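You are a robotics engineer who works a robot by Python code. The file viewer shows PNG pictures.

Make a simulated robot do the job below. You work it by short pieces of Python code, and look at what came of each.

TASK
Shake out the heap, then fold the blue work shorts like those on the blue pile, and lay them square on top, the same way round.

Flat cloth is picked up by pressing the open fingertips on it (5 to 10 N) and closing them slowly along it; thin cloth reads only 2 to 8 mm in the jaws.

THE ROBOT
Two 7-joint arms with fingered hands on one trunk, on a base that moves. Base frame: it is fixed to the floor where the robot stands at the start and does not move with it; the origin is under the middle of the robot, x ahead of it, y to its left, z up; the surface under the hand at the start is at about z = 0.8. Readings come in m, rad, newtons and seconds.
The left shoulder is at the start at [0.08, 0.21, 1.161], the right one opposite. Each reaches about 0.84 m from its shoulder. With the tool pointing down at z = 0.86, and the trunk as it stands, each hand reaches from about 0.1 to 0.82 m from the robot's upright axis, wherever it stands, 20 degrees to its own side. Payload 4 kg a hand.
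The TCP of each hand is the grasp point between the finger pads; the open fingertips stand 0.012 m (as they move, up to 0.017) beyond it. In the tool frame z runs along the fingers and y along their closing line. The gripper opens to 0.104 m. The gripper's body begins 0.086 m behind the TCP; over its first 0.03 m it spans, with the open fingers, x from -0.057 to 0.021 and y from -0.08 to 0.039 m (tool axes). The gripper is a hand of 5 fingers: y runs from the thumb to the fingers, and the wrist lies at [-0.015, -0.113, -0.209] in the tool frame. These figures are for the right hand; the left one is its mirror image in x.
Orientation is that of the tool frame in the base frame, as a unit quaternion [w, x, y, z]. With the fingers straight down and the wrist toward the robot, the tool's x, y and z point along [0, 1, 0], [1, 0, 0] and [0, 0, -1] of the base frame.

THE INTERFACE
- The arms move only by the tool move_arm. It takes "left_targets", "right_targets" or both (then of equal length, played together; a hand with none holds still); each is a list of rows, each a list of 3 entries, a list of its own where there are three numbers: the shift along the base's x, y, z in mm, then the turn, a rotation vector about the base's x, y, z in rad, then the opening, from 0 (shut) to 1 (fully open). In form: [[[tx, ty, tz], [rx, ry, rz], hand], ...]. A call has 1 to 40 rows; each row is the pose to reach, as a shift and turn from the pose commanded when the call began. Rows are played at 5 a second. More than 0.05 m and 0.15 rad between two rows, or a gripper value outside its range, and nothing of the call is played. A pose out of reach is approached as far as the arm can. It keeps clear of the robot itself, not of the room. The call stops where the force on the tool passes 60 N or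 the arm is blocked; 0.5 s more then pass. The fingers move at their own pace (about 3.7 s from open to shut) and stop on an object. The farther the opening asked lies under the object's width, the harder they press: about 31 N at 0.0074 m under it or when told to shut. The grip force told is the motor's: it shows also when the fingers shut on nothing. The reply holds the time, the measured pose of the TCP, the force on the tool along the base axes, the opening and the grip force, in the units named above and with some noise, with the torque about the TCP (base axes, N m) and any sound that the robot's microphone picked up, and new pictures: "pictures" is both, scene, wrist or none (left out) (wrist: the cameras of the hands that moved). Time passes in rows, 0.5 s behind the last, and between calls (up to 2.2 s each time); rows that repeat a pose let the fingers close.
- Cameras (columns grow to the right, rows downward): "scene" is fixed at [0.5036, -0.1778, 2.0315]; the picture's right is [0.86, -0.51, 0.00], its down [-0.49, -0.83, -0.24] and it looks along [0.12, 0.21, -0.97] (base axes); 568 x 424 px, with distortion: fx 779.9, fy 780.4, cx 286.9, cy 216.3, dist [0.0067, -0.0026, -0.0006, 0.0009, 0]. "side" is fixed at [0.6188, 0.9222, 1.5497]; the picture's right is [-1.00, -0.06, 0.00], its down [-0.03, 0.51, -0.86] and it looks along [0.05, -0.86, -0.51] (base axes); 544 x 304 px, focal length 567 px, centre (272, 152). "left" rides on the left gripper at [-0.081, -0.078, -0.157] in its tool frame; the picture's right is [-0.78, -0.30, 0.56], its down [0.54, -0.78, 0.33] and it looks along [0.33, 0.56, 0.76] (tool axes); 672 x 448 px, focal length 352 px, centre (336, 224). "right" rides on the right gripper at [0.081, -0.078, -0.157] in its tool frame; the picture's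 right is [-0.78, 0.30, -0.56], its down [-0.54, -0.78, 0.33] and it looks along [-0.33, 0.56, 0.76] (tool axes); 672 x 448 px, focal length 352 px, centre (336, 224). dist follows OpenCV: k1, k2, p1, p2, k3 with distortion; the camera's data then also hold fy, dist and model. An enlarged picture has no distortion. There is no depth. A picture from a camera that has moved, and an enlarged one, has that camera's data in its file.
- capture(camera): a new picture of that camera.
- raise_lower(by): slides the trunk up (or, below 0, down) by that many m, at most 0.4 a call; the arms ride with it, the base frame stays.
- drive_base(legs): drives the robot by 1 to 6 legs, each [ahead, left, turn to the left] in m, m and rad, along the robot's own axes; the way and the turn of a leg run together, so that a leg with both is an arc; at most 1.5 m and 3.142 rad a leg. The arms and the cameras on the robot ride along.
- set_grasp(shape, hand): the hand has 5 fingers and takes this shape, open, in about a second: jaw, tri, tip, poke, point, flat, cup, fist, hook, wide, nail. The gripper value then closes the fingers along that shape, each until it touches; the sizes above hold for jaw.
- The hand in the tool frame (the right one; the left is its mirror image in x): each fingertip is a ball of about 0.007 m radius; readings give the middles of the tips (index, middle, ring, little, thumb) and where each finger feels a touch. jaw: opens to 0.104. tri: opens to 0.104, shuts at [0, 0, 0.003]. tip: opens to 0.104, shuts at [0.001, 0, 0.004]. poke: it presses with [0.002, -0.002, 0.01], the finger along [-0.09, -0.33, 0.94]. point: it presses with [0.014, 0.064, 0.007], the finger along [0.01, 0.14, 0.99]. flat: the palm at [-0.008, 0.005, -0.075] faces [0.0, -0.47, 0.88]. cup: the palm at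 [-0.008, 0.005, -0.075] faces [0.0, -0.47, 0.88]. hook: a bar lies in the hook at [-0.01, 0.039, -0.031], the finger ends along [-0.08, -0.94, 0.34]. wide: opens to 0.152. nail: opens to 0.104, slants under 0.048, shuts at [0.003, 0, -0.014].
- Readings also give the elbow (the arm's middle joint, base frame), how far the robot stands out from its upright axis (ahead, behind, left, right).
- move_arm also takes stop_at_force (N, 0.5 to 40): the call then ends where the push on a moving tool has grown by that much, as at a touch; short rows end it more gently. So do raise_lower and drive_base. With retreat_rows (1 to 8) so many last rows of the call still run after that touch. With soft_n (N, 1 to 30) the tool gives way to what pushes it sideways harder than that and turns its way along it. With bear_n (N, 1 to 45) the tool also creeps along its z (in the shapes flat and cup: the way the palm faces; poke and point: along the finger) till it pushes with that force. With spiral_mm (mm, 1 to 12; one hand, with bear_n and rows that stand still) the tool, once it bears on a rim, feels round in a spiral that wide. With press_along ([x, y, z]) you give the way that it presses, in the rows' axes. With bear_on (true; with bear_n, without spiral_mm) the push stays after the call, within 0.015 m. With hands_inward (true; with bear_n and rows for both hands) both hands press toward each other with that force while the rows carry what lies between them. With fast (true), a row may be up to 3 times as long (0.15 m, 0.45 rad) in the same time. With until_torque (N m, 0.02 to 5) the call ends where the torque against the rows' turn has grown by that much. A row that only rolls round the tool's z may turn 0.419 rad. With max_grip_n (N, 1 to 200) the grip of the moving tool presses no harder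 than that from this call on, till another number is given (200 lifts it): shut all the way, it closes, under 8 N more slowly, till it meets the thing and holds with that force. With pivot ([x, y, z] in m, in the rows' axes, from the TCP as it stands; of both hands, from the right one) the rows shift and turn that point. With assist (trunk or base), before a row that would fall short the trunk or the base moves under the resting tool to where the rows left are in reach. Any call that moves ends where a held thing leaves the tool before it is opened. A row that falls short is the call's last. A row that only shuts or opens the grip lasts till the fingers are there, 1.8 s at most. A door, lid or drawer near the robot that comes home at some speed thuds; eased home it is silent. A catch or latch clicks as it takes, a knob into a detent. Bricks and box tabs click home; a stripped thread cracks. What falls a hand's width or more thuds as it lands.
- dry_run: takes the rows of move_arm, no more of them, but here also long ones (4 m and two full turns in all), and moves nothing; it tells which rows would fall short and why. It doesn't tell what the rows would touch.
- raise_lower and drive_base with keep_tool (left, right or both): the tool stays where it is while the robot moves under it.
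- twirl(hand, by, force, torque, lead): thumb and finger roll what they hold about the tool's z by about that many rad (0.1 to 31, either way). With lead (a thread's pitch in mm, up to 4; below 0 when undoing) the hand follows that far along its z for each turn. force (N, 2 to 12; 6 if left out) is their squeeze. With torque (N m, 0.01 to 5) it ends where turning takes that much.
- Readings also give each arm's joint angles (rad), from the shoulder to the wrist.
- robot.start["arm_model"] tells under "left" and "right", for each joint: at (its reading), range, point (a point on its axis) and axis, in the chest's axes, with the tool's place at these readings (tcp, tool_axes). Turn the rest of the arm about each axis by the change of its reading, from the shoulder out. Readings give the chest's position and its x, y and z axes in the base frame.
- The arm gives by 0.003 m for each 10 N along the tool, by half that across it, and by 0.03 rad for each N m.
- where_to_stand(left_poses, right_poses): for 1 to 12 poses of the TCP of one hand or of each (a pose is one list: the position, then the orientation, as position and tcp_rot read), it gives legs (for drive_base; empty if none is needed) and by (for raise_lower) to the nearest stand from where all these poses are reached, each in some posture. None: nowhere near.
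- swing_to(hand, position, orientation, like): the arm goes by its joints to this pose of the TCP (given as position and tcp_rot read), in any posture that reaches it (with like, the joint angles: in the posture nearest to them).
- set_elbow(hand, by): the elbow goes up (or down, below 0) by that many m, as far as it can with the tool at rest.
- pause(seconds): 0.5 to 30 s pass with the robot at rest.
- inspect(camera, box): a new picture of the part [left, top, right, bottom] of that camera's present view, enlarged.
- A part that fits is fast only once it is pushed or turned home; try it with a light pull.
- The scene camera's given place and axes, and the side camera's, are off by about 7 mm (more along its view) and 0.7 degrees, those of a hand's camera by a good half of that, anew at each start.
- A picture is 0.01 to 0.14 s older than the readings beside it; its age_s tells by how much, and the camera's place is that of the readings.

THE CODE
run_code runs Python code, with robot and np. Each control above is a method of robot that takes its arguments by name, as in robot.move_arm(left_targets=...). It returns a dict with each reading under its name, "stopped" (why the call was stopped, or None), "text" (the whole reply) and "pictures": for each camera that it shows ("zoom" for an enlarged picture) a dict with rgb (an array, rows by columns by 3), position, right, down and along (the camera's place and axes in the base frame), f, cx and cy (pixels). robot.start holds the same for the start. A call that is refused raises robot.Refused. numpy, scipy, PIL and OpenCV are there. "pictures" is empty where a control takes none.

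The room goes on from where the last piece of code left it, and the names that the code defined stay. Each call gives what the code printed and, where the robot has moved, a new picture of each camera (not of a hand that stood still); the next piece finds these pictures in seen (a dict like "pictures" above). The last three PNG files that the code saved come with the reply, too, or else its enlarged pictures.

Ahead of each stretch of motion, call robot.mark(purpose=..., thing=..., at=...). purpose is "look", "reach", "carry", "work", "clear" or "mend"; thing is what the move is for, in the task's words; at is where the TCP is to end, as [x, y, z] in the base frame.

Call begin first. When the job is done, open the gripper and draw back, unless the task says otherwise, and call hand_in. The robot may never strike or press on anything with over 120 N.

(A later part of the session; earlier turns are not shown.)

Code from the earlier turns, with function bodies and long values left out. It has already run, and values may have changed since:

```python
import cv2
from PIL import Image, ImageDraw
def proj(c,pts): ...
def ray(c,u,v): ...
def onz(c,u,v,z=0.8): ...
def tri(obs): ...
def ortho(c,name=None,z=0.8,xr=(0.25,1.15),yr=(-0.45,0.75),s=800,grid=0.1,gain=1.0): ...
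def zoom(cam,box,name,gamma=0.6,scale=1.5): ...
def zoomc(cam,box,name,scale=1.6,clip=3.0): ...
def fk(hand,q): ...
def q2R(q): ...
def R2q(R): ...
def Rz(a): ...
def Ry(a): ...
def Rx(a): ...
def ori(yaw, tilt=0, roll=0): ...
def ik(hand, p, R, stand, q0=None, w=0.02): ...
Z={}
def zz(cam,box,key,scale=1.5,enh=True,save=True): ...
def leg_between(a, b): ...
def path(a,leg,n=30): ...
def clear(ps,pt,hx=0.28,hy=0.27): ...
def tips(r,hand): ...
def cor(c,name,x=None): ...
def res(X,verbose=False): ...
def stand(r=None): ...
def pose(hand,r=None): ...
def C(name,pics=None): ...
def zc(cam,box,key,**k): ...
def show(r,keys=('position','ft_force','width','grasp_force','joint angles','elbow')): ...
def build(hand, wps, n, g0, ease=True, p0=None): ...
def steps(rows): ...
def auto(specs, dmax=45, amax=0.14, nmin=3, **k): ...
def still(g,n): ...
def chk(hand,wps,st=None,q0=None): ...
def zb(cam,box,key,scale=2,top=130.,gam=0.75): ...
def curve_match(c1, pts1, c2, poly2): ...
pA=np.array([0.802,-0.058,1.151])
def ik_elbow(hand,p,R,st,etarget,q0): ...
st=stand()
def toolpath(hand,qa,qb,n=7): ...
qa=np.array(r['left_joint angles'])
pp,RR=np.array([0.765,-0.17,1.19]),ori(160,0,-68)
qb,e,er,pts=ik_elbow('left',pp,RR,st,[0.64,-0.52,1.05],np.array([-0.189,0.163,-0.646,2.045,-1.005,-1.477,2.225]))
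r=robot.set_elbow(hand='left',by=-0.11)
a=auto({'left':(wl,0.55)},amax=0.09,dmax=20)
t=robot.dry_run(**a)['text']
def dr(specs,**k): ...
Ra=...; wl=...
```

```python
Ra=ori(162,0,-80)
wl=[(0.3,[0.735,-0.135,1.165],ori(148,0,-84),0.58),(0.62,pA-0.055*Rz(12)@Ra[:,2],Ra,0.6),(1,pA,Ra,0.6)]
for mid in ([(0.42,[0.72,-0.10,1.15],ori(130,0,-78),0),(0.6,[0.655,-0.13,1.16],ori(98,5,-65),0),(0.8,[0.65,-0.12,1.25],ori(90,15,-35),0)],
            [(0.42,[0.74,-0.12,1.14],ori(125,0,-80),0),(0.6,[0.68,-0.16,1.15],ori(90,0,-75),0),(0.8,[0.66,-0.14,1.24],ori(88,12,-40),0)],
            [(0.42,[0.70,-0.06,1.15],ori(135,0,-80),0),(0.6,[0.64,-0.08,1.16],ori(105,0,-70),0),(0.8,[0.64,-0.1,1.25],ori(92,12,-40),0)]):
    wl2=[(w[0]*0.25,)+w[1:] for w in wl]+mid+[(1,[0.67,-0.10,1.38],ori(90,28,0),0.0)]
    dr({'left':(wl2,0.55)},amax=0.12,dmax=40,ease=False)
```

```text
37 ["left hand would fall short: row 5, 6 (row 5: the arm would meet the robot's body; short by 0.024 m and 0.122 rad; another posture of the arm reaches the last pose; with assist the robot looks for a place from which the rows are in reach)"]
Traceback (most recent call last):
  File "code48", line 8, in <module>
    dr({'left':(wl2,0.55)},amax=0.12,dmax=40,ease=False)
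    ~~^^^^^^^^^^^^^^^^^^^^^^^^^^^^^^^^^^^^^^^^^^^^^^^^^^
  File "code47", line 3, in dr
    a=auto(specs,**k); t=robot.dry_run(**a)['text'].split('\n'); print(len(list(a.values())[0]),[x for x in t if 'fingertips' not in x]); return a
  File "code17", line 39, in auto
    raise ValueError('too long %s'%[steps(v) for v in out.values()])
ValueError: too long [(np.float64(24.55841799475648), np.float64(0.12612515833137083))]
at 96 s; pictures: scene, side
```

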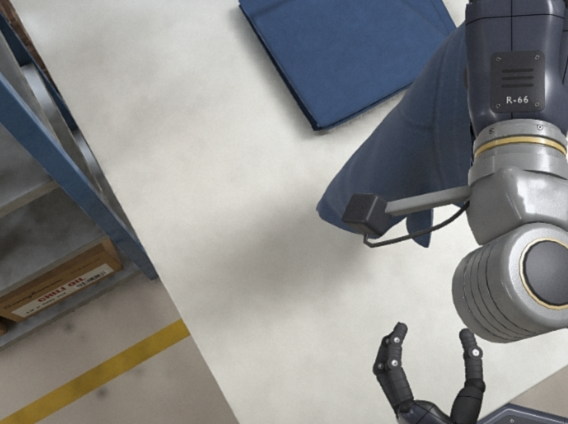

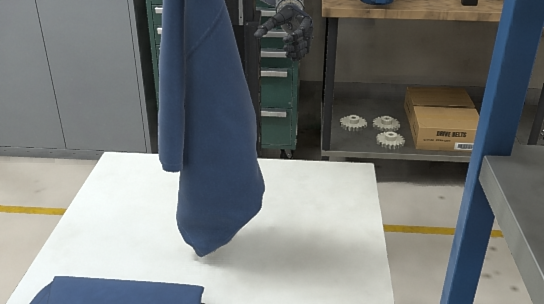

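```python
Ra=ori(160,0,-75)
wl=[(0.3,[0.735,-0.135,1.165],ori(148,0,-84),0.58),(0.62,pA-0.055*Rz(12)@Ra[:,2],Ra,0.6),(1,pA,Ra,0.6)]
a=dr({'left':(wl,0.55)},amax=0.09,dmax=20)
robot.mark(purpose='reach',thing='second waist corner of the blue work shorts',at=list(map(float,pA)))
r=robot.move_arm(**a); show(r); print(tips(r,'left'))
zb('left',[220,170,520,420],'l11',scale=1.8,top=110)
zb('scene',[370,150,520,290],'s11',scale=1.8,top=150)
```

```text
17 ['every row is in reach']
t 100.0 stopped None chest [0.8451, -0.6329, 1.3612]
left position=[0.8028, -0.0576, 1.1508] ft_force=[0.3, 3.0, -2.0] width=0.0614 grasp_force=0.1 joint angles=[1.541, -1.108, -1.335, 1.66, 0.709, 0.157, -0.347] elbow=[0.905, -0.584, 1.232]
right position=[0.806, 0.0099, 1.4804] ft_force=[-5.7, -0.7, -3.6] width=0.0 grasp_force=31.2 joint angles=[-0.476, 1.895, -1.524, 0.604, 0.182, -1.759, 1.031] elbow=[0.941, -0.294, 1.456]
  | left joints allow a turn about the tool's z of: [1.396, 0.0]
[[ 0.77  -0.039  1.156]
 [ 0.768 -0.044  1.14 ]
 [ 0.764 -0.05   1.124]
 [ 0.757 -0.065  1.113]
 [ 0.84  -0.068  1.151]]
at 100 s; pictures: scene, left, side, l11.png, s11.png
```

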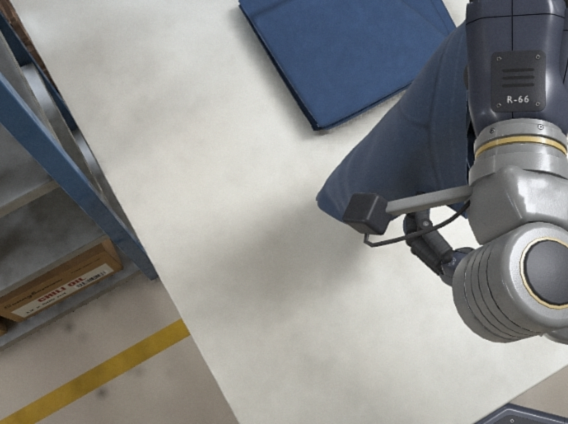

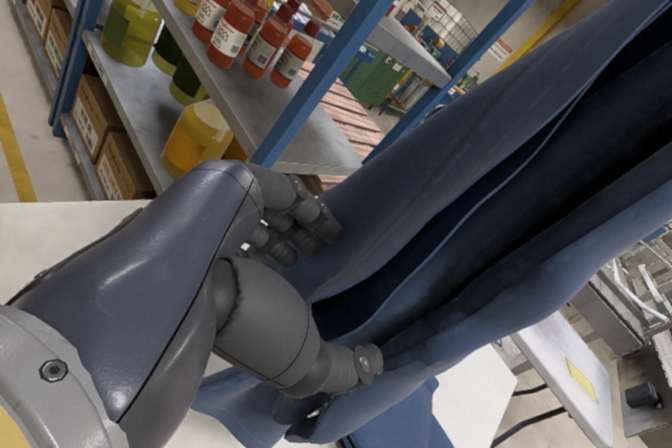

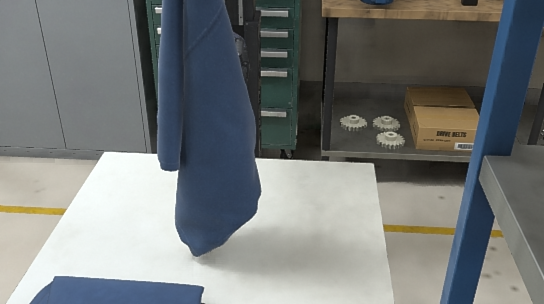

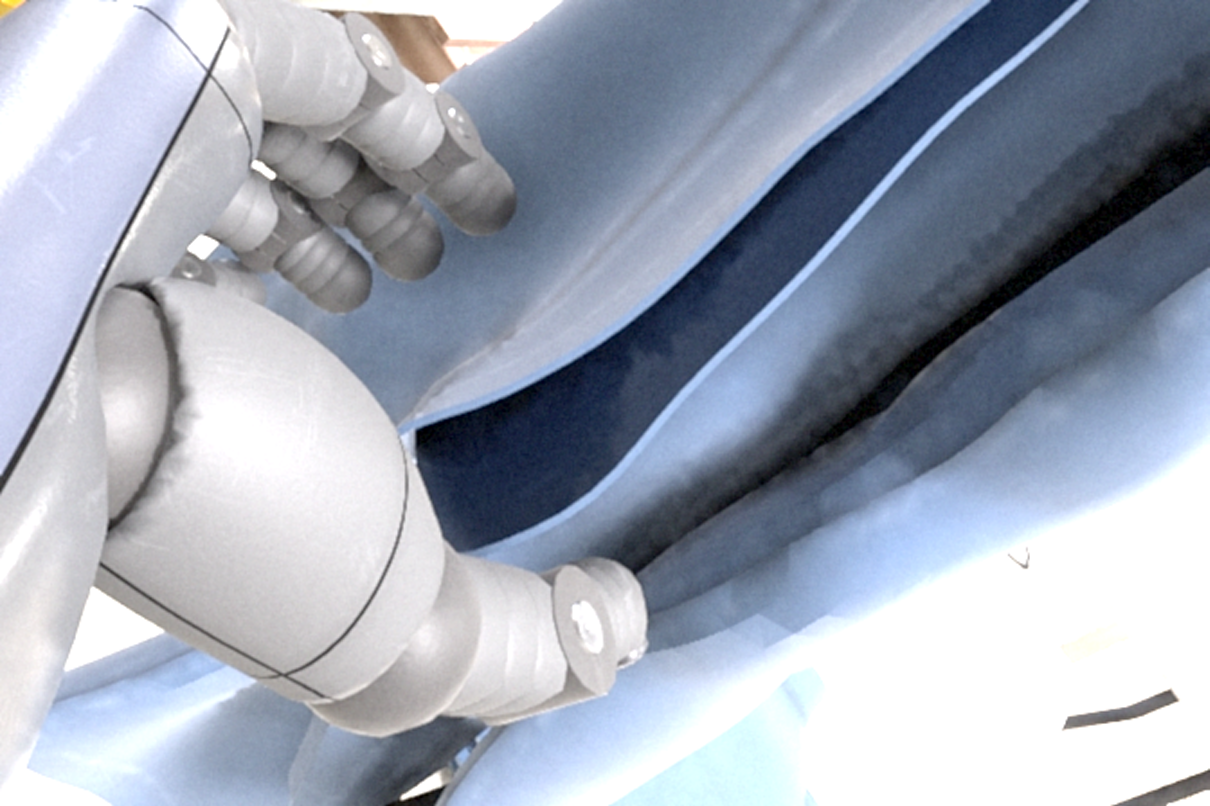

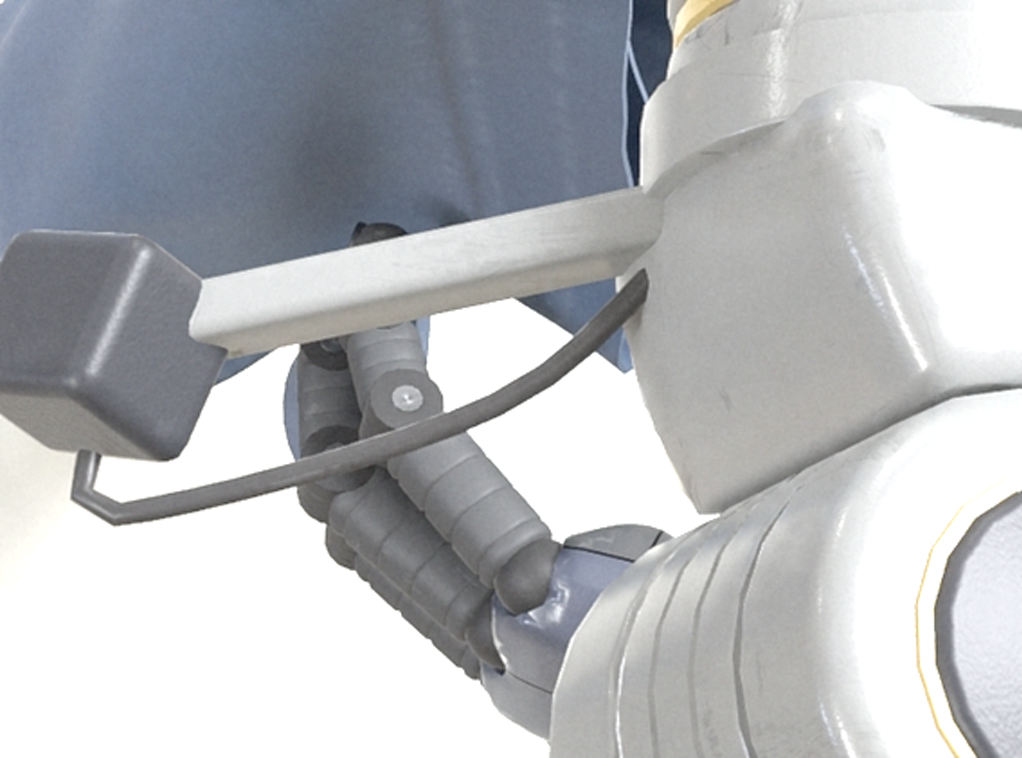

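```python
r=robot.move_arm(left_targets=still(0,2)); show(r)
zb('left',[220,170,520,420],'l11',scale=1.8,top=110)
wl=[(0.22,[0.72,-0.10,1.15],ori(130,0,-78),0),(0.47,[0.655,-0.13,1.16],ori(98,5,-65),0),(0.73,[0.65,-0.12,1.25],ori(90,15,-35),0),(1,[0.69,-0.10,1.38],ori(90,28,0),0.0)]
wr=[(0.22,[0.82,-0.02,1.45],ori(62,45,-15),0),(0.47,[0.86,-0.06,1.40],ori(76,38,-12),0),(0.73,[0.94,-0.09,1.37],ori(86,32,-6),0),(1,[1.01,-0.10,1.38],ori(90,28,0),0.0)]
a=dr({'left':(wl,0),'right':(wr,0)},amax=0.13,dmax=40)
def sep(a):
    pl=np.array([x[0] for x in a['left_targets']])/1000+pose('left')[0]; pr=np.array([x[0] for x in a['right_targets']])/1000+pose('right')[0]
    return np.linalg.norm(pl-pr,axis=1)
print(np.linalg.norm(pose('left')[0]-pose('right')[0]),sep(a))
```

```text
t 103.2 stopped None chest [0.8452, -0.6329, 1.3612]
left position=[0.8029, -0.0577, 1.151] ft_force=[0.2, 3.1, -0.9] width=0.0 grasp_force=30.7 joint angles=[1.541, -1.11, -1.335, 1.662, 0.709, 0.157, -0.349] elbow=[0.905, -0.584, 1.232]
right position=[0.8061, 0.01, 1.4799] ft_force=[-5.7, -0.9, -4.6] width=0.0 grasp_force=30.6 joint angles=[-0.476, 1.894, -1.524, 0.604, 0.182, -1.759, 1.031] elbow=[0.941, -0.294, 1.456]
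  | left_mean force: [0.2, 3.02, -1.82]
  | right_mean force: [-5.65, -0.63, -3.72]
  | left joints allow a turn about the tool's z of: [1.396, 0.0]
24 ['every row is in reach']
0.33581057160250327 [0.334 0.333 0.331 0.329 0.328 0.327 0.325 0.324 0.324 0.324 0.324 0.322 0.317 0.312 0.311 0.313 0.317 0.32  0.321 0.321 0.32  0.32  0.32  0.32 ]
at 104 s; pictures: scene, left, side, l11.png
```

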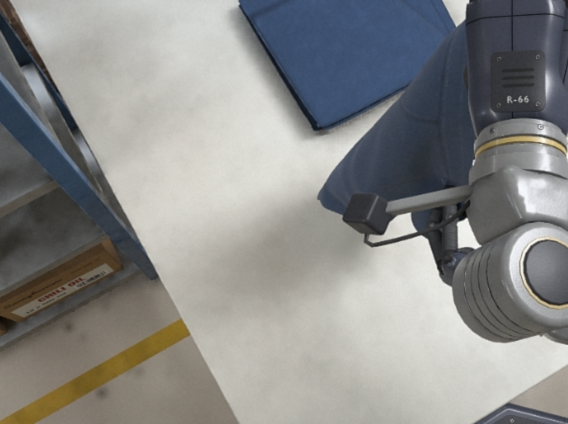

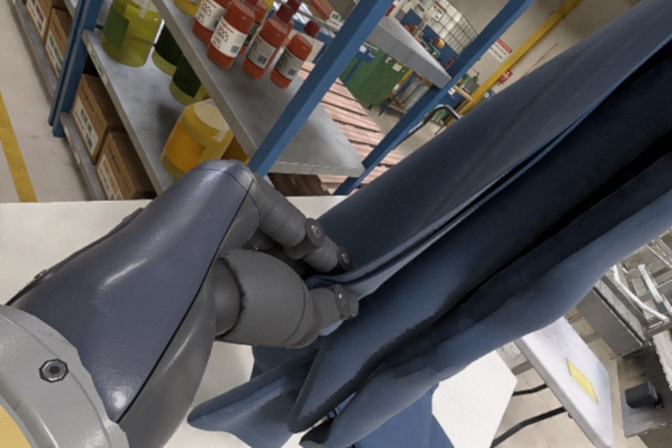

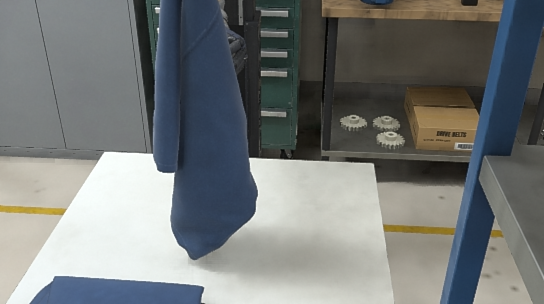

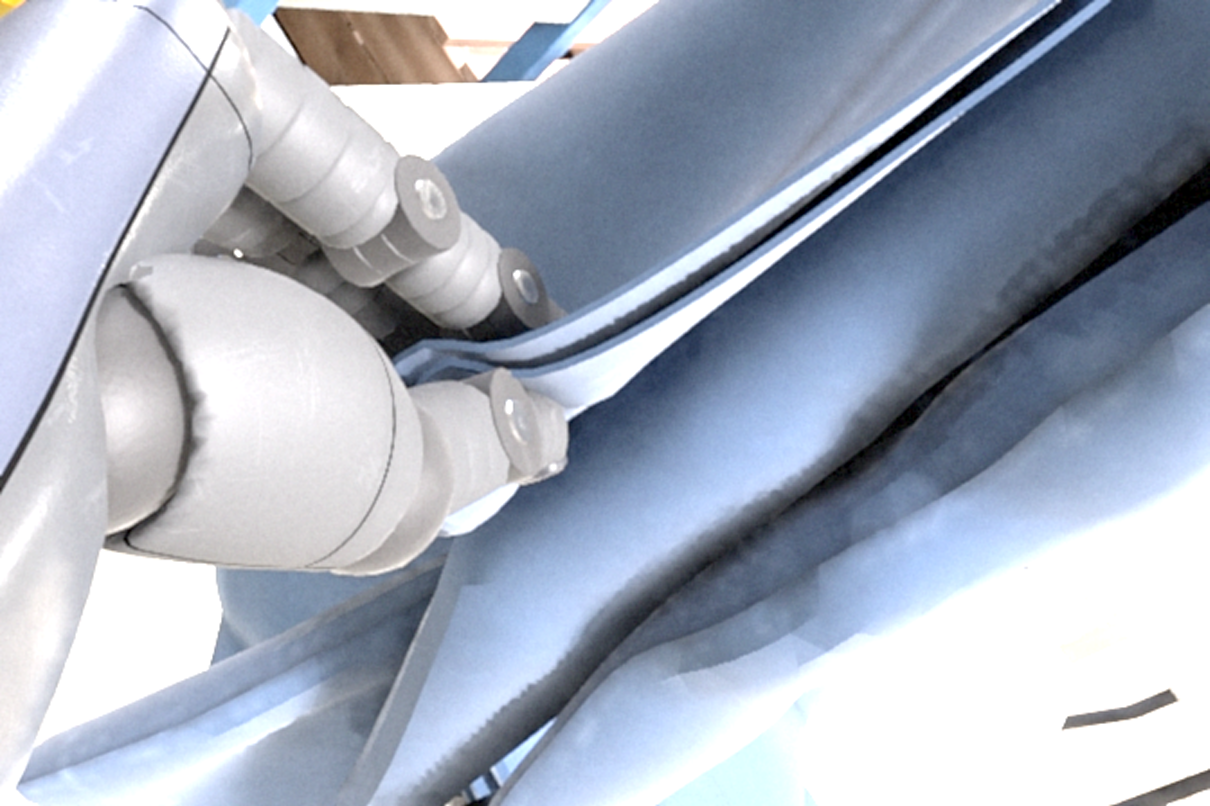

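```python
wl[-1]=(1,[0.683,-0.10,1.38],ori(90,28,0),0.0); wr[-1]=(1,[1.017,-0.10,1.38],ori(90,28,0),0.0)
a=dr({'left':(wl,0),'right':(wr,0)},amax=0.12,dmax=40); print(sep(a))
robot.mark(purpose='work',thing='spread the blue work shorts by the waistband',at=[0.683,-0.10,1.38])
r=robot.move_arm(**a); show(r)
```

```text
26 ['every row is in reach']
[0.334 0.333 0.331 0.33  0.328 0.327 0.326 0.325 0.324 0.324 0.324 0.324 0.322 0.317 0.312 0.31  0.312 0.316 0.32  0.323 0.325 0.327 0.329 0.33  0.332 0.334]
t 112.3 stopped None chest [0.8459, -0.6328, 1.362]
left position=[0.6844, -0.0995, 1.38] ft_force=[1.7, 0.9, -3.2] width=0.0 grasp_force=30.6 joint angles=[0.846, 1.724, -1.033, 1.97, 0.911, -1.473, 1.052] elbow=[0.4, -0.374, 1.398]
right position=[1.018, -0.1003, 1.3807] ft_force=[-3.9, -1.9, -2.0] width=0.0 grasp_force=30.9 joint angles=[0.74, 1.511, -0.862, 1.983, 0.75, -1.653, 0.867] elbow=[1.267, -0.345, 1.331]
  | left joints allow a turn about the tool's z of: [2.443, -0.698]
  | right joints allow a turn about the tool's z of: [0.698, -2.443]
at 112 s; pictures: scene, right, left, side
```

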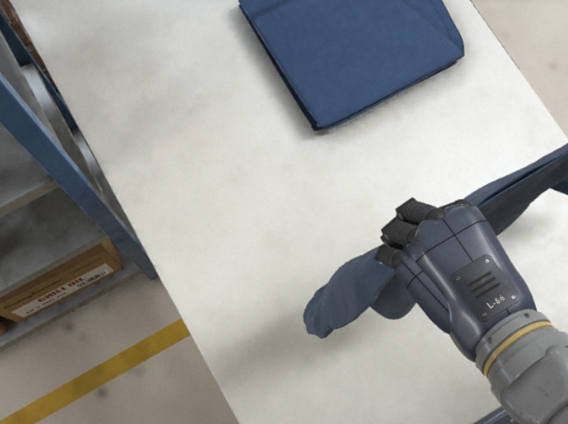

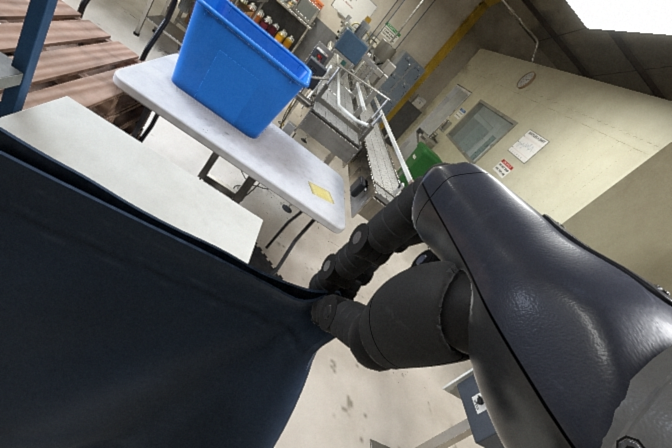

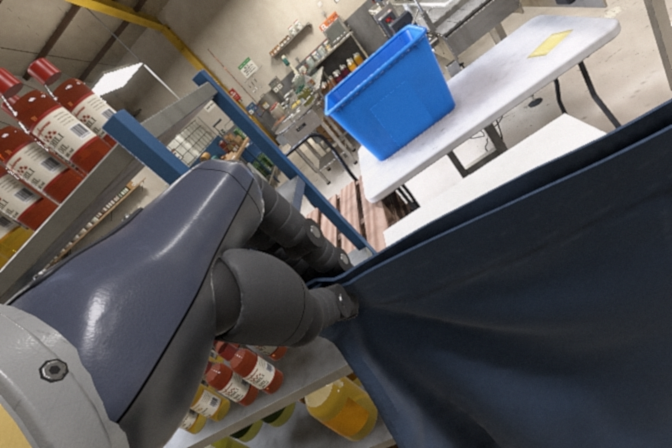

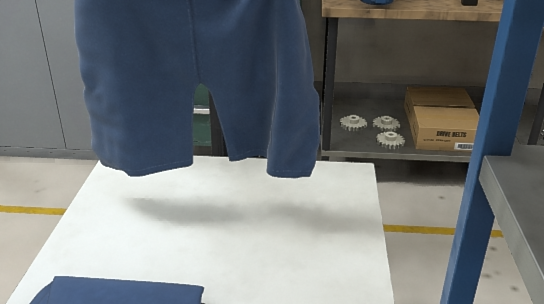

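```python
def rowsym(seq):
    return [[[0,float(dy),float(dz)],[float(ax),0,0],0.0] for dy,dz,ax in seq]
seq=[(35,60,0.15),(45,80,0.2),(-10,-20,-0.05),(-25,-35,-0.1),(35,60,0.15),(45,80,0.2),(-10,-20,-0.05),(-25,-35,-0.1),(35,60,0.15),(45,80,0.2),(0,-10,0),(0,0,0)]
rows=rowsym(seq)
print(robot.dry_run(left_targets=rows,right_targets=rows)['text'].split('\n')[0])
robot.mark(purpose='work',thing='shake out the blue work shorts',at=[0.684,-0.10,1.38])
r=robot.move_arm(left_targets=rows,right_targets=rows,fast=True); show(r)
```

```text
every row is in reach
t 117.6 stopped None chest [0.8451, -0.6321, 1.361]
left position=[0.683, -0.0985, 1.379] ft_force=[1.4, 1.3, -2.1] width=0.0 grasp_force=30.4 joint angles=[0.813, 1.672, -0.998, 1.97, 0.867, -1.522, 1.012] elbow=[0.405, -0.365, 1.381]
right position=[1.0168, -0.0998, 1.38] ft_force=[-3.7, -0.3, -2.0] width=0.0 grasp_force=30.9 joint angles=[0.738, 1.52, -0.864, 1.976, 0.761, -1.658, 0.867] elbow=[1.267, -0.345, 1.333]
  | left joints allow a turn about the tool's z of: [2.443, -0.698]
  | right joints allow a turn about the tool's z of: [0.698, -2.443]
at 118 s; pictures: scene, side
```

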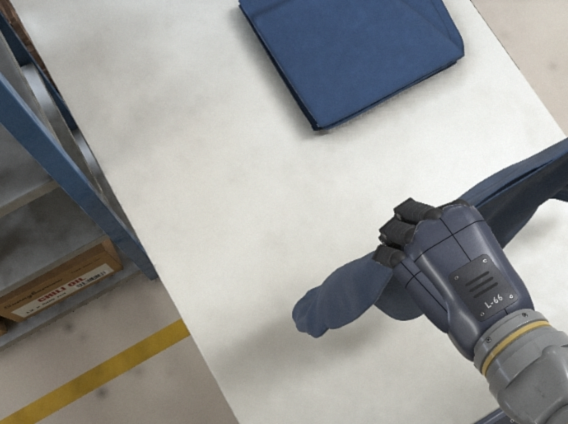

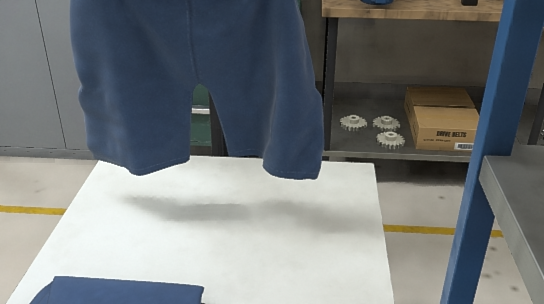

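```python
zb('side',[50,0,350,190],'d12',scale=2.6,top=170)
for h in ('left','right'):
    c=robot.capture(camera=h)['pictures'][h]; im=(np.clip((c['rgb']/110.)**0.7,0,1)*255).astype(np.uint8); Image.fromarray(cv2.resize(im,None,fx=1.5,fy=1.5)).save(h+'.png')
d=Z['d12']
```

```text
at 121 s; pictures: d12.png, left.png, right.png
```

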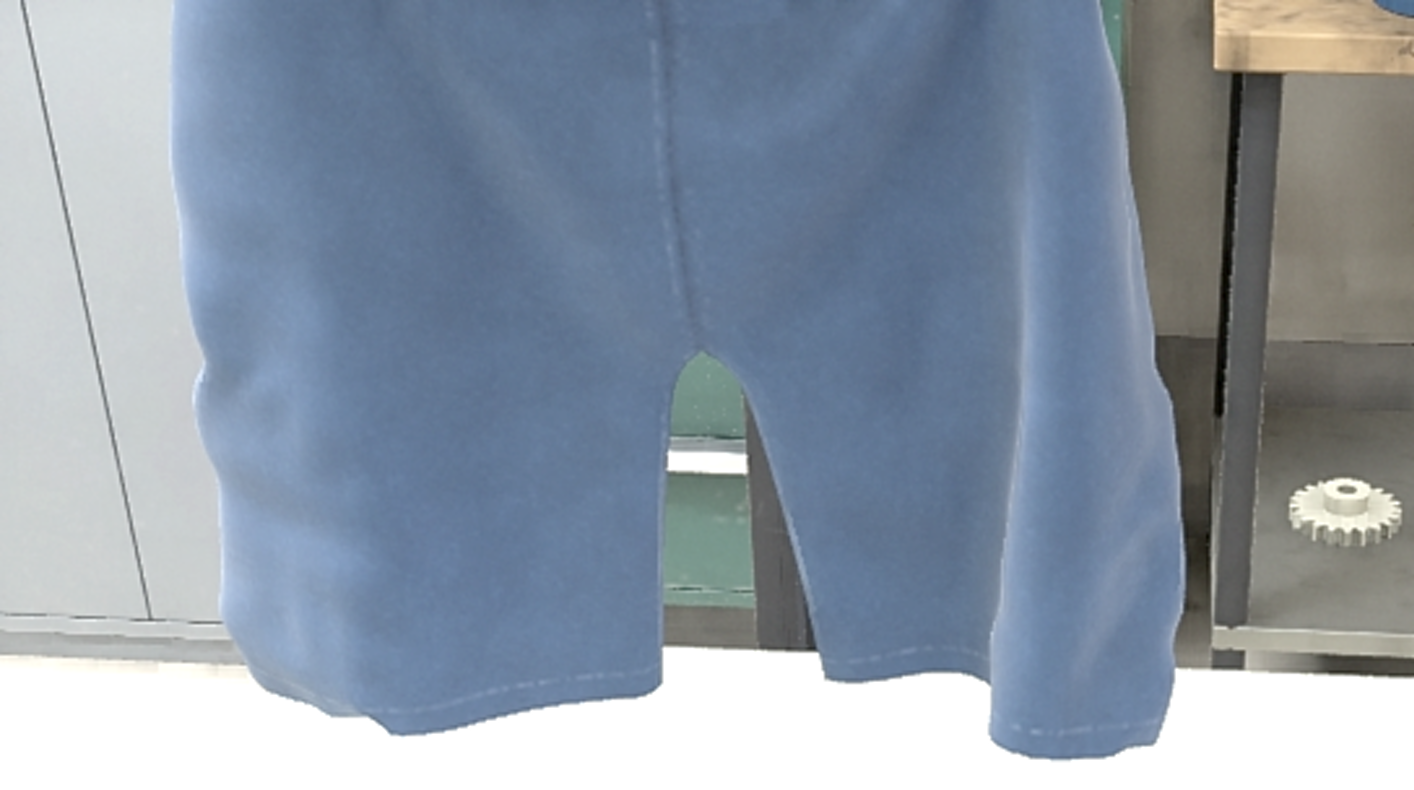

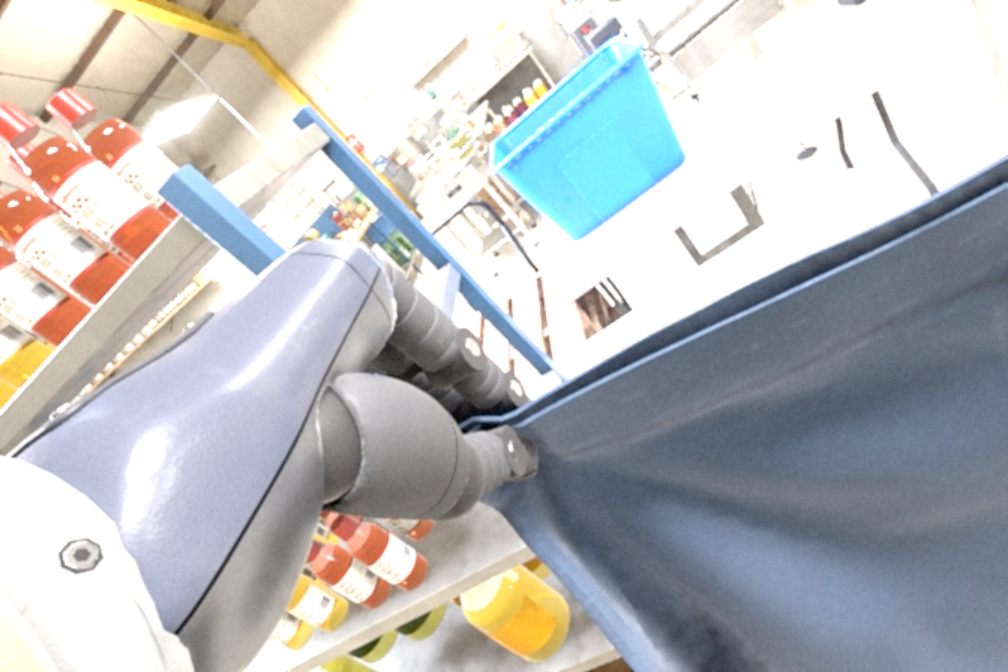

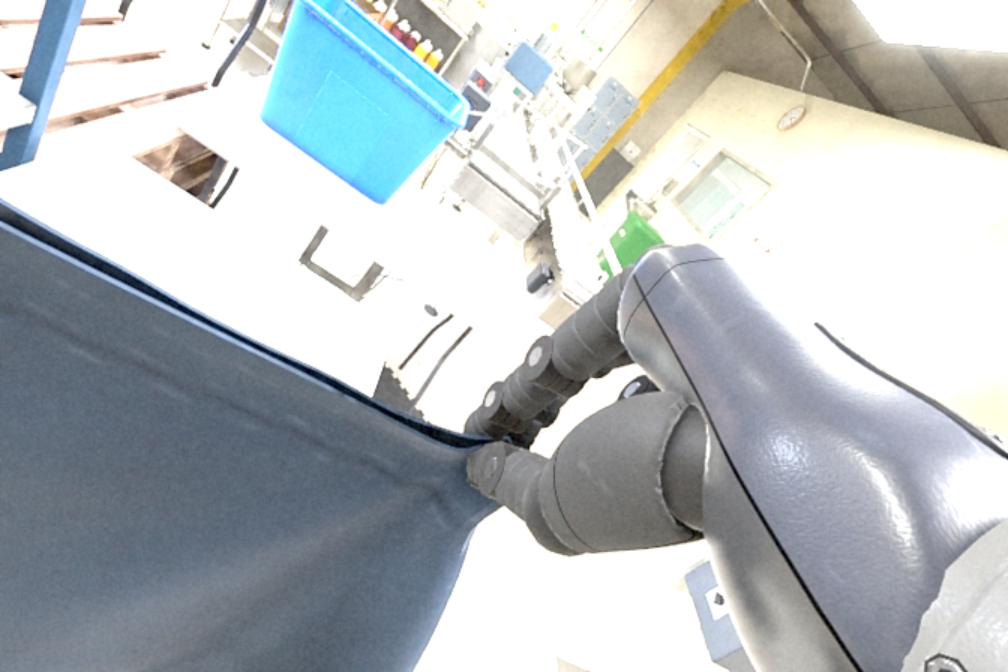

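```python
def ony(c,u,v,y):
    o,d=ray(c,u,v); return o+d*(y-o[1])/d[1]
for uv in [(660,692),(828,678),(400,733),(1060,758),(265,690),(702,352)]: print(uv,ony(d,*uv,-0.09),ony(d,*uv,-0.06))
xl,xr=0.681,1.019
def two(path,g=0.0):
    return {'left':([(s,[xl,y,z],ori(90,t,0),g) for s,y,z,t in path],g),'right':([(s,[xr,y,z],ori(90,t,0),g) for s,y,z,t in path],g)}
pathA=[(0.25,0.06,1.345,35),(0.40,0.125,1.275,35),(0.52,0.045,1.205,35),(0.76,-0.14,1.01,35),(1,-0.312,0.835,32)]
sp=two(pathA); chk('left',sp['left'][0]); chk('right',sp['right'][0])
a=dr(sp,dmax=45)
```

```text
(660, 692) [ 0.863 -0.09   0.915] [ 0.855 -0.06   0.934]
(828, 678) [ 0.776 -0.09   0.927] [ 0.771 -0.06   0.946]
(400, 733) [ 1.001 -0.09   0.885] [ 0.99  -0.06   0.905]
(1060, 758) [ 0.658 -0.09   0.884] [ 0.657 -0.06   0.904]
(265, 690) [ 1.069 -0.09   0.908] [ 1.056 -0.06   0.927]
(702, 352) [ 0.829 -0.09   1.104] [ 0.823 -0.06   1.118]
left [0.681 0.06  1.345] q [ 0.622  1.537 -1.208  1.488  0.558 -1.068  0.924] err 0.000 0.000 elbow [ 0.443 -0.324  1.344] wrist [ 0.666 -0.153  1.451]
left [0.681 0.125 1.275] q [ 0.508  1.424 -1.284  1.216  0.433 -0.838  0.932] err 0.000 0.000 elbow [ 0.472 -0.307  1.312] wrist [ 0.666 -0.088  1.381]
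left [0.681 0.045 1.205] q [ 0.697  1.197 -1.378  1.585  0.175 -0.947  1.076] err 0.000 0.000 elbow [ 0.44  -0.356  1.248] wrist [ 0.666 -0.168  1.311]
left [ 0.681 -0.14   1.01 ] q [ 1.183  0.907 -2.26   1.887 -0.681 -1.031  1.722] err 0.000 0.000 elbow [ 0.402 -0.478  1.186] wrist [ 0.666 -0.353  1.116]
left [ 0.681 -0.312  0.835] q [ 0.426  0.595 -2.536  1.378 -0.43  -1.794  2.288] err 0.049 0.289 elbow [ 0.548 -0.395  1.122] wrist [ 0.778 -0.489  0.953]
right [1.019 0.06  1.345] q [ 0.599  1.401 -1.041  1.498  0.484 -1.124  0.765] err 0.000 0.000 elbow [ 1.233 -0.321  1.302] wrist [ 1.034 -0.153  1.451]
right [1.019 0.125 1.275] q [ 0.501  1.31  -1.105  1.227  0.377 -0.871  0.768] err 0.000 0.000 elbow [ 1.207 -0.31   1.276] wrist [ 1.034 -0.088  1.381]
right [1.019 0.045 1.205] q [ 0.692  1.044 -1.208  1.595  0.151 -0.951  0.869] err 0.000 0.000 elbow [ 1.231 -0.369  1.205] wrist [ 1.034 -0.168  1.311]
right [ 1.019 -0.14   1.01 ] q [ 1.339  0.829 -2.253  1.893 -0.716 -0.915  1.62 ] err 0.000 0.000 elbow [ 1.281 -0.516  1.169] wrist [ 1.034 -0.353  1.116]
right [ 1.019 -0.312  0.835] q [ 0.465  0.596 -2.536  1.38  -0.429 -1.788  2.271] err 0.054 0.315 elbow [ 1.145 -0.396  1.123] wrist [ 0.912 -0.483  0.954]
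32 ['every row is in reach']
at 123 s; pictures: scene, side
```

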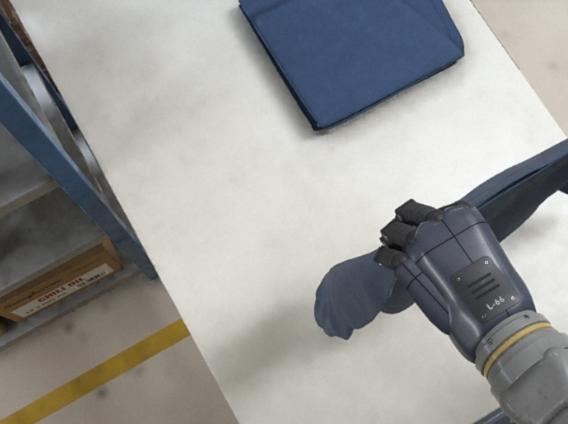

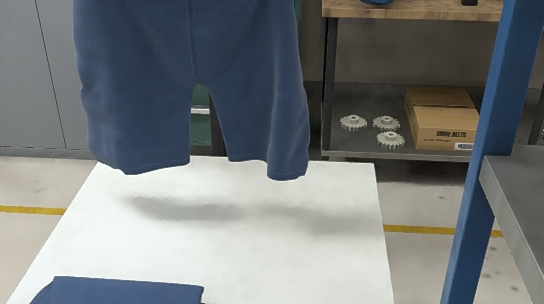

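```python
robot.mark(purpose='carry',thing='lay the blue work shorts flat on the table',at=[0.681,-0.31,0.835])
r=robot.drive_base(legs=[[-0.10,0,0]],keep_tool='both'); show(r)
pathA=[(0.2,0.04,1.36,36),(0.37,0.125,1.30,38),(0.48,0.075,1.225,36),(0.73,-0.125,1.015,28),(1,-0.31,0.835,18)]
sp=two(pathA); chk('left',sp['left'][0]); chk('right',sp['right'][0])
a=dr(sp,dmax=45)
```

```text
t 125.8 stopped None chest [0.8454, -0.7304, 1.3596]
left position=[0.6825, -0.0974, 1.379] ft_force=[0.6, -0.5, -2.9] width=0.0 grasp_force=31.1 joint angles=[0.674, 1.663, -1.093, 1.607, 0.796, -1.311, 0.871] elbow=[0.434, -0.434, 1.378]
right position=[1.0165, -0.0989, 1.3801] ft_force=[-2.8, -2.2, -2.6] width=0.0 grasp_force=31.4 joint angles=[0.62, 1.531, -0.935, 1.616, 0.682, -1.422, 0.742] elbow=[1.241, -0.42, 1.336]
left [0.681 0.04  1.36 ] q [ 0.447  1.591 -1.198  1.093  0.611 -0.882  0.787] err 0.000 0.000 elbow [ 0.487 -0.393  1.359] wrist [ 0.666 -0.175  1.463]
left [0.681 0.125 1.3  ] q [ 0.213  1.535 -1.235  0.581  0.593 -0.532  0.694] err 0.000 0.000 elbow [ 0.551 -0.366  1.343] wrist [ 0.666 -0.093  1.395]
left [0.681 0.075 1.225] q [ 0.378  1.337 -1.243  0.94   0.326 -0.643  0.908] err 0.000 0.000 elbow [ 0.508 -0.392  1.285] wrist [ 0.666 -0.14   1.328]
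left [ 0.681 -0.125  1.015] q [ 0.902  0.722 -1.597  1.574 -0.222 -0.787  1.107] err 0.000 0.000 elbow [ 0.466 -0.547  1.135] wrist [ 0.666 -0.323  1.147]
left [ 0.681 -0.31   0.835] q [ 1.336  0.678 -2.473  1.549 -0.727 -0.831  1.771] err 0.000 0.000 elbow [ 0.436 -0.62   1.136] wrist [ 0.666 -0.482  0.999]
right [1.019 0.04  1.36 ] q [ 0.437  1.489 -1.017  1.107  0.523 -0.931  0.654] err 0.000 0.000 elbow [ 1.195 -0.389  1.326] wrist [ 1.034 -0.175  1.463]
right [1.019 0.125 1.3  ] q [ 0.228  1.477 -1.045  0.603  0.506 -0.559  0.579] err 0.000 0.000 elbow [ 1.137 -0.366  1.323] wrist [ 1.034 -0.093  1.395]
right [1.019 0.075 1.225] q [ 0.379  1.252 -1.062  0.955  0.284 -0.66   0.749] err 0.000 0.000 elbow [ 1.174 -0.397  1.258] wrist [ 1.034 -0.14   1.328]
right [ 1.019 -0.125  1.015] q [ 0.922  0.498 -1.359  1.583 -0.187 -0.717  0.759] err 0.000 0.000 elbow [ 1.177 -0.583  1.095] wrist [ 1.034 -0.323  1.147]
right [ 1.019 -0.31   0.835] q [ 1.538  0.624 -2.49   1.554 -0.772 -0.72   1.655] err 0.000 0.000 elbow [ 1.243 -0.657  1.126] wrist [ 1.034 -0.483  0.999]
34 ['every row is in reach']
at 126 s; pictures: scene, side
```

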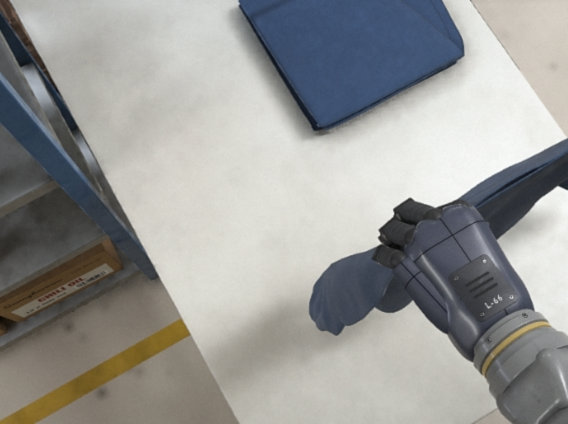

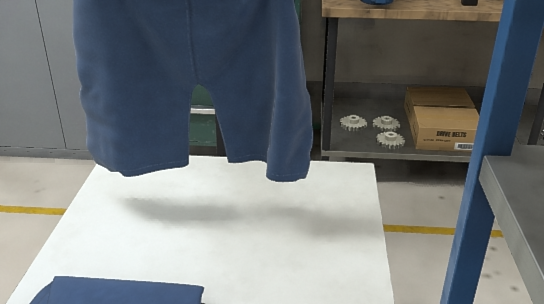

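```python
r=robot.move_arm(**a); show(r)
ortho(cor(robot.capture(camera='scene')['pictures']['scene'],'scene'),'o1.png',z=0.805,xr=(0.42,1.2),yr=(-0.42,0.3),s=1300)
zb('side',[30,120,390,304],'d13',scale=2.6,top=200)
```

```text
t 135.8 stopped None chest [0.8456, -0.7338, 1.3598]
left position=[0.6821, -0.3123, 0.8359] ft_force=[3.0, 1.5, -1.0] width=0.0 grasp_force=30.9 joint angles=[1.531, 0.593, -2.484, 1.559, -0.77, -0.738, 1.625] elbow=[0.454, -0.662, 1.12]
right position=[1.0181, -0.3118, 0.8362] ft_force=[-4.7, 1.0, 0.9] width=0.0 grasp_force=30.9 joint angles=[1.56, 0.616, -2.496, 1.56, -0.789, -0.716, 1.651] elbow=[1.242, -0.665, 1.124]
  | left joints allow a turn about the tool's z of: [5.411, -2.094]
  | right joints allow a turn about the tool's z of: [2.094, -5.411]
at 136 s; pictures: scene, right, left, side, o1.png, d13.png
```

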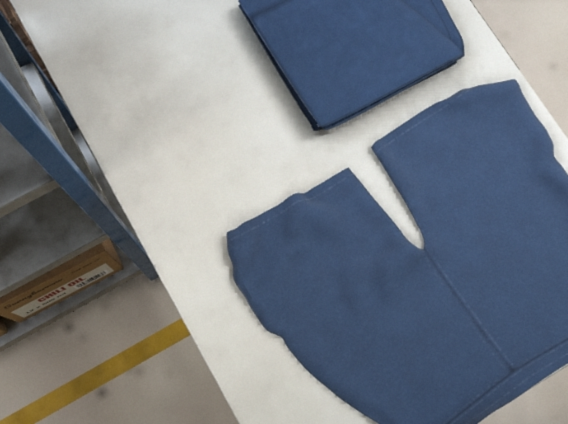

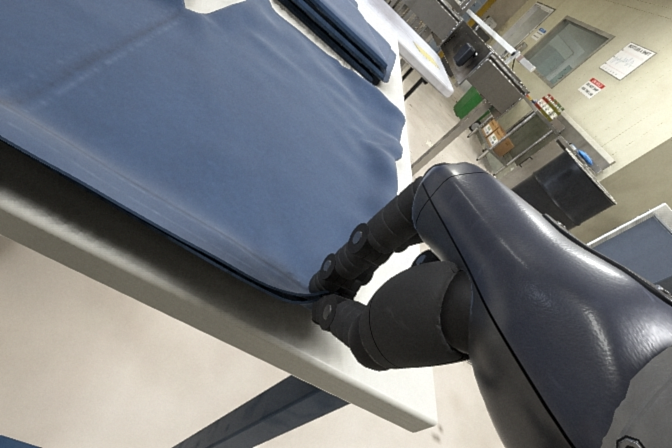

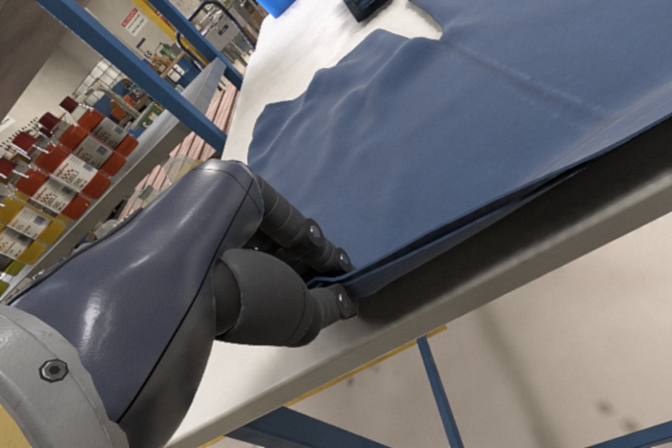

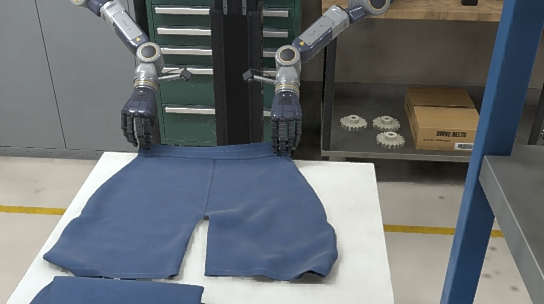

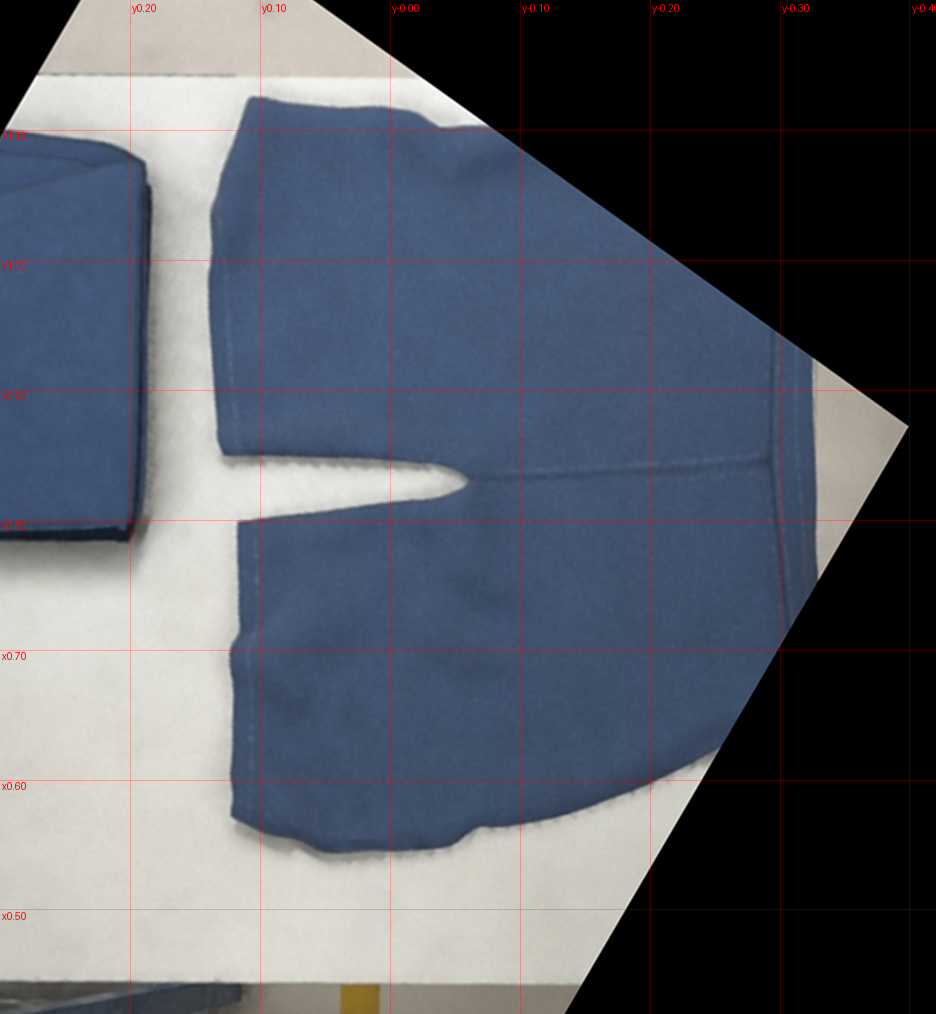

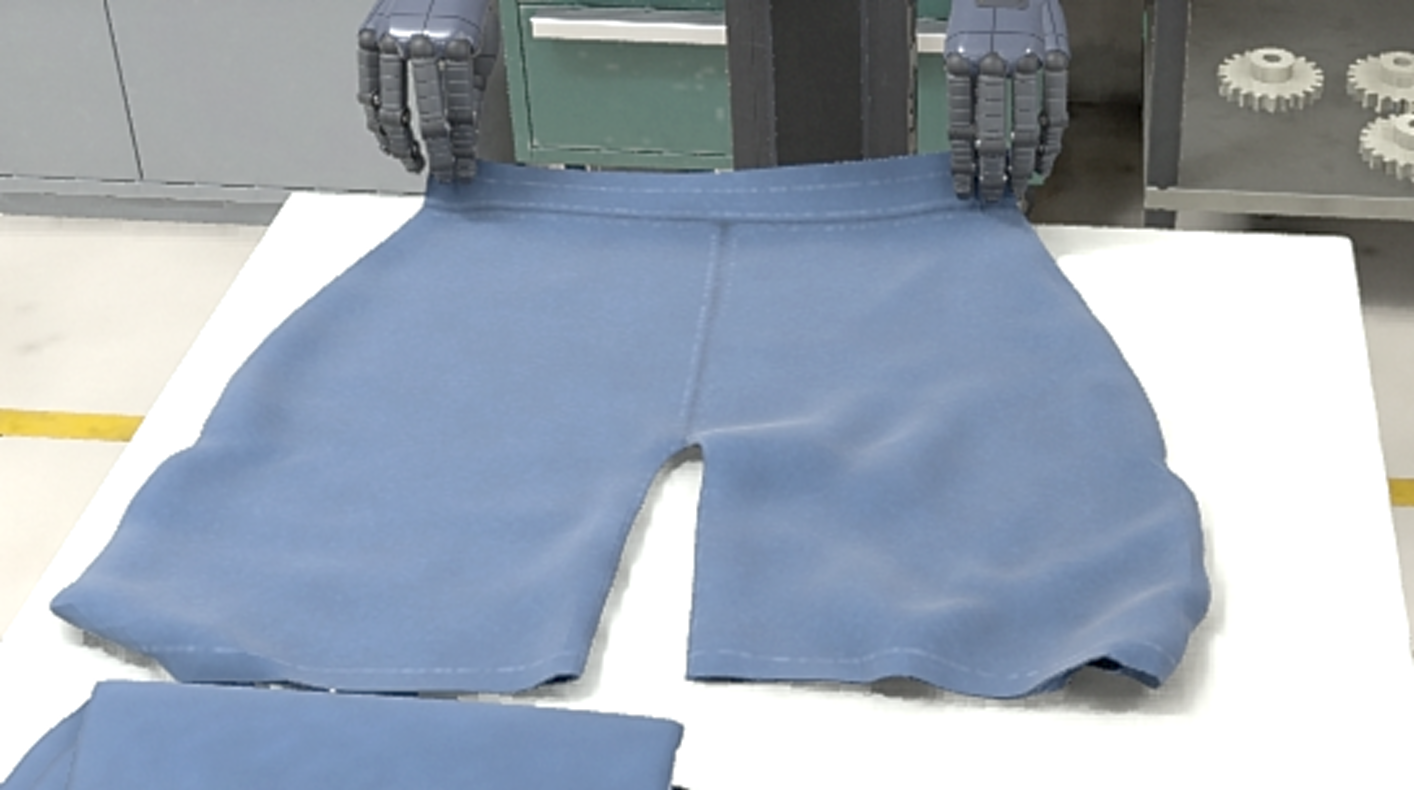

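```python
zb('side',[35,225,145,290],'d14',scale=2.4,top=170)
zb('scene',[430,60,568,190],'s14',scale=1.8,top=170)
zb('side',[255,215,355,290],'d15',scale=2.2,top=170)
```

```text
at 136 s; pictures: d14.png, s14.png, d15.png
```

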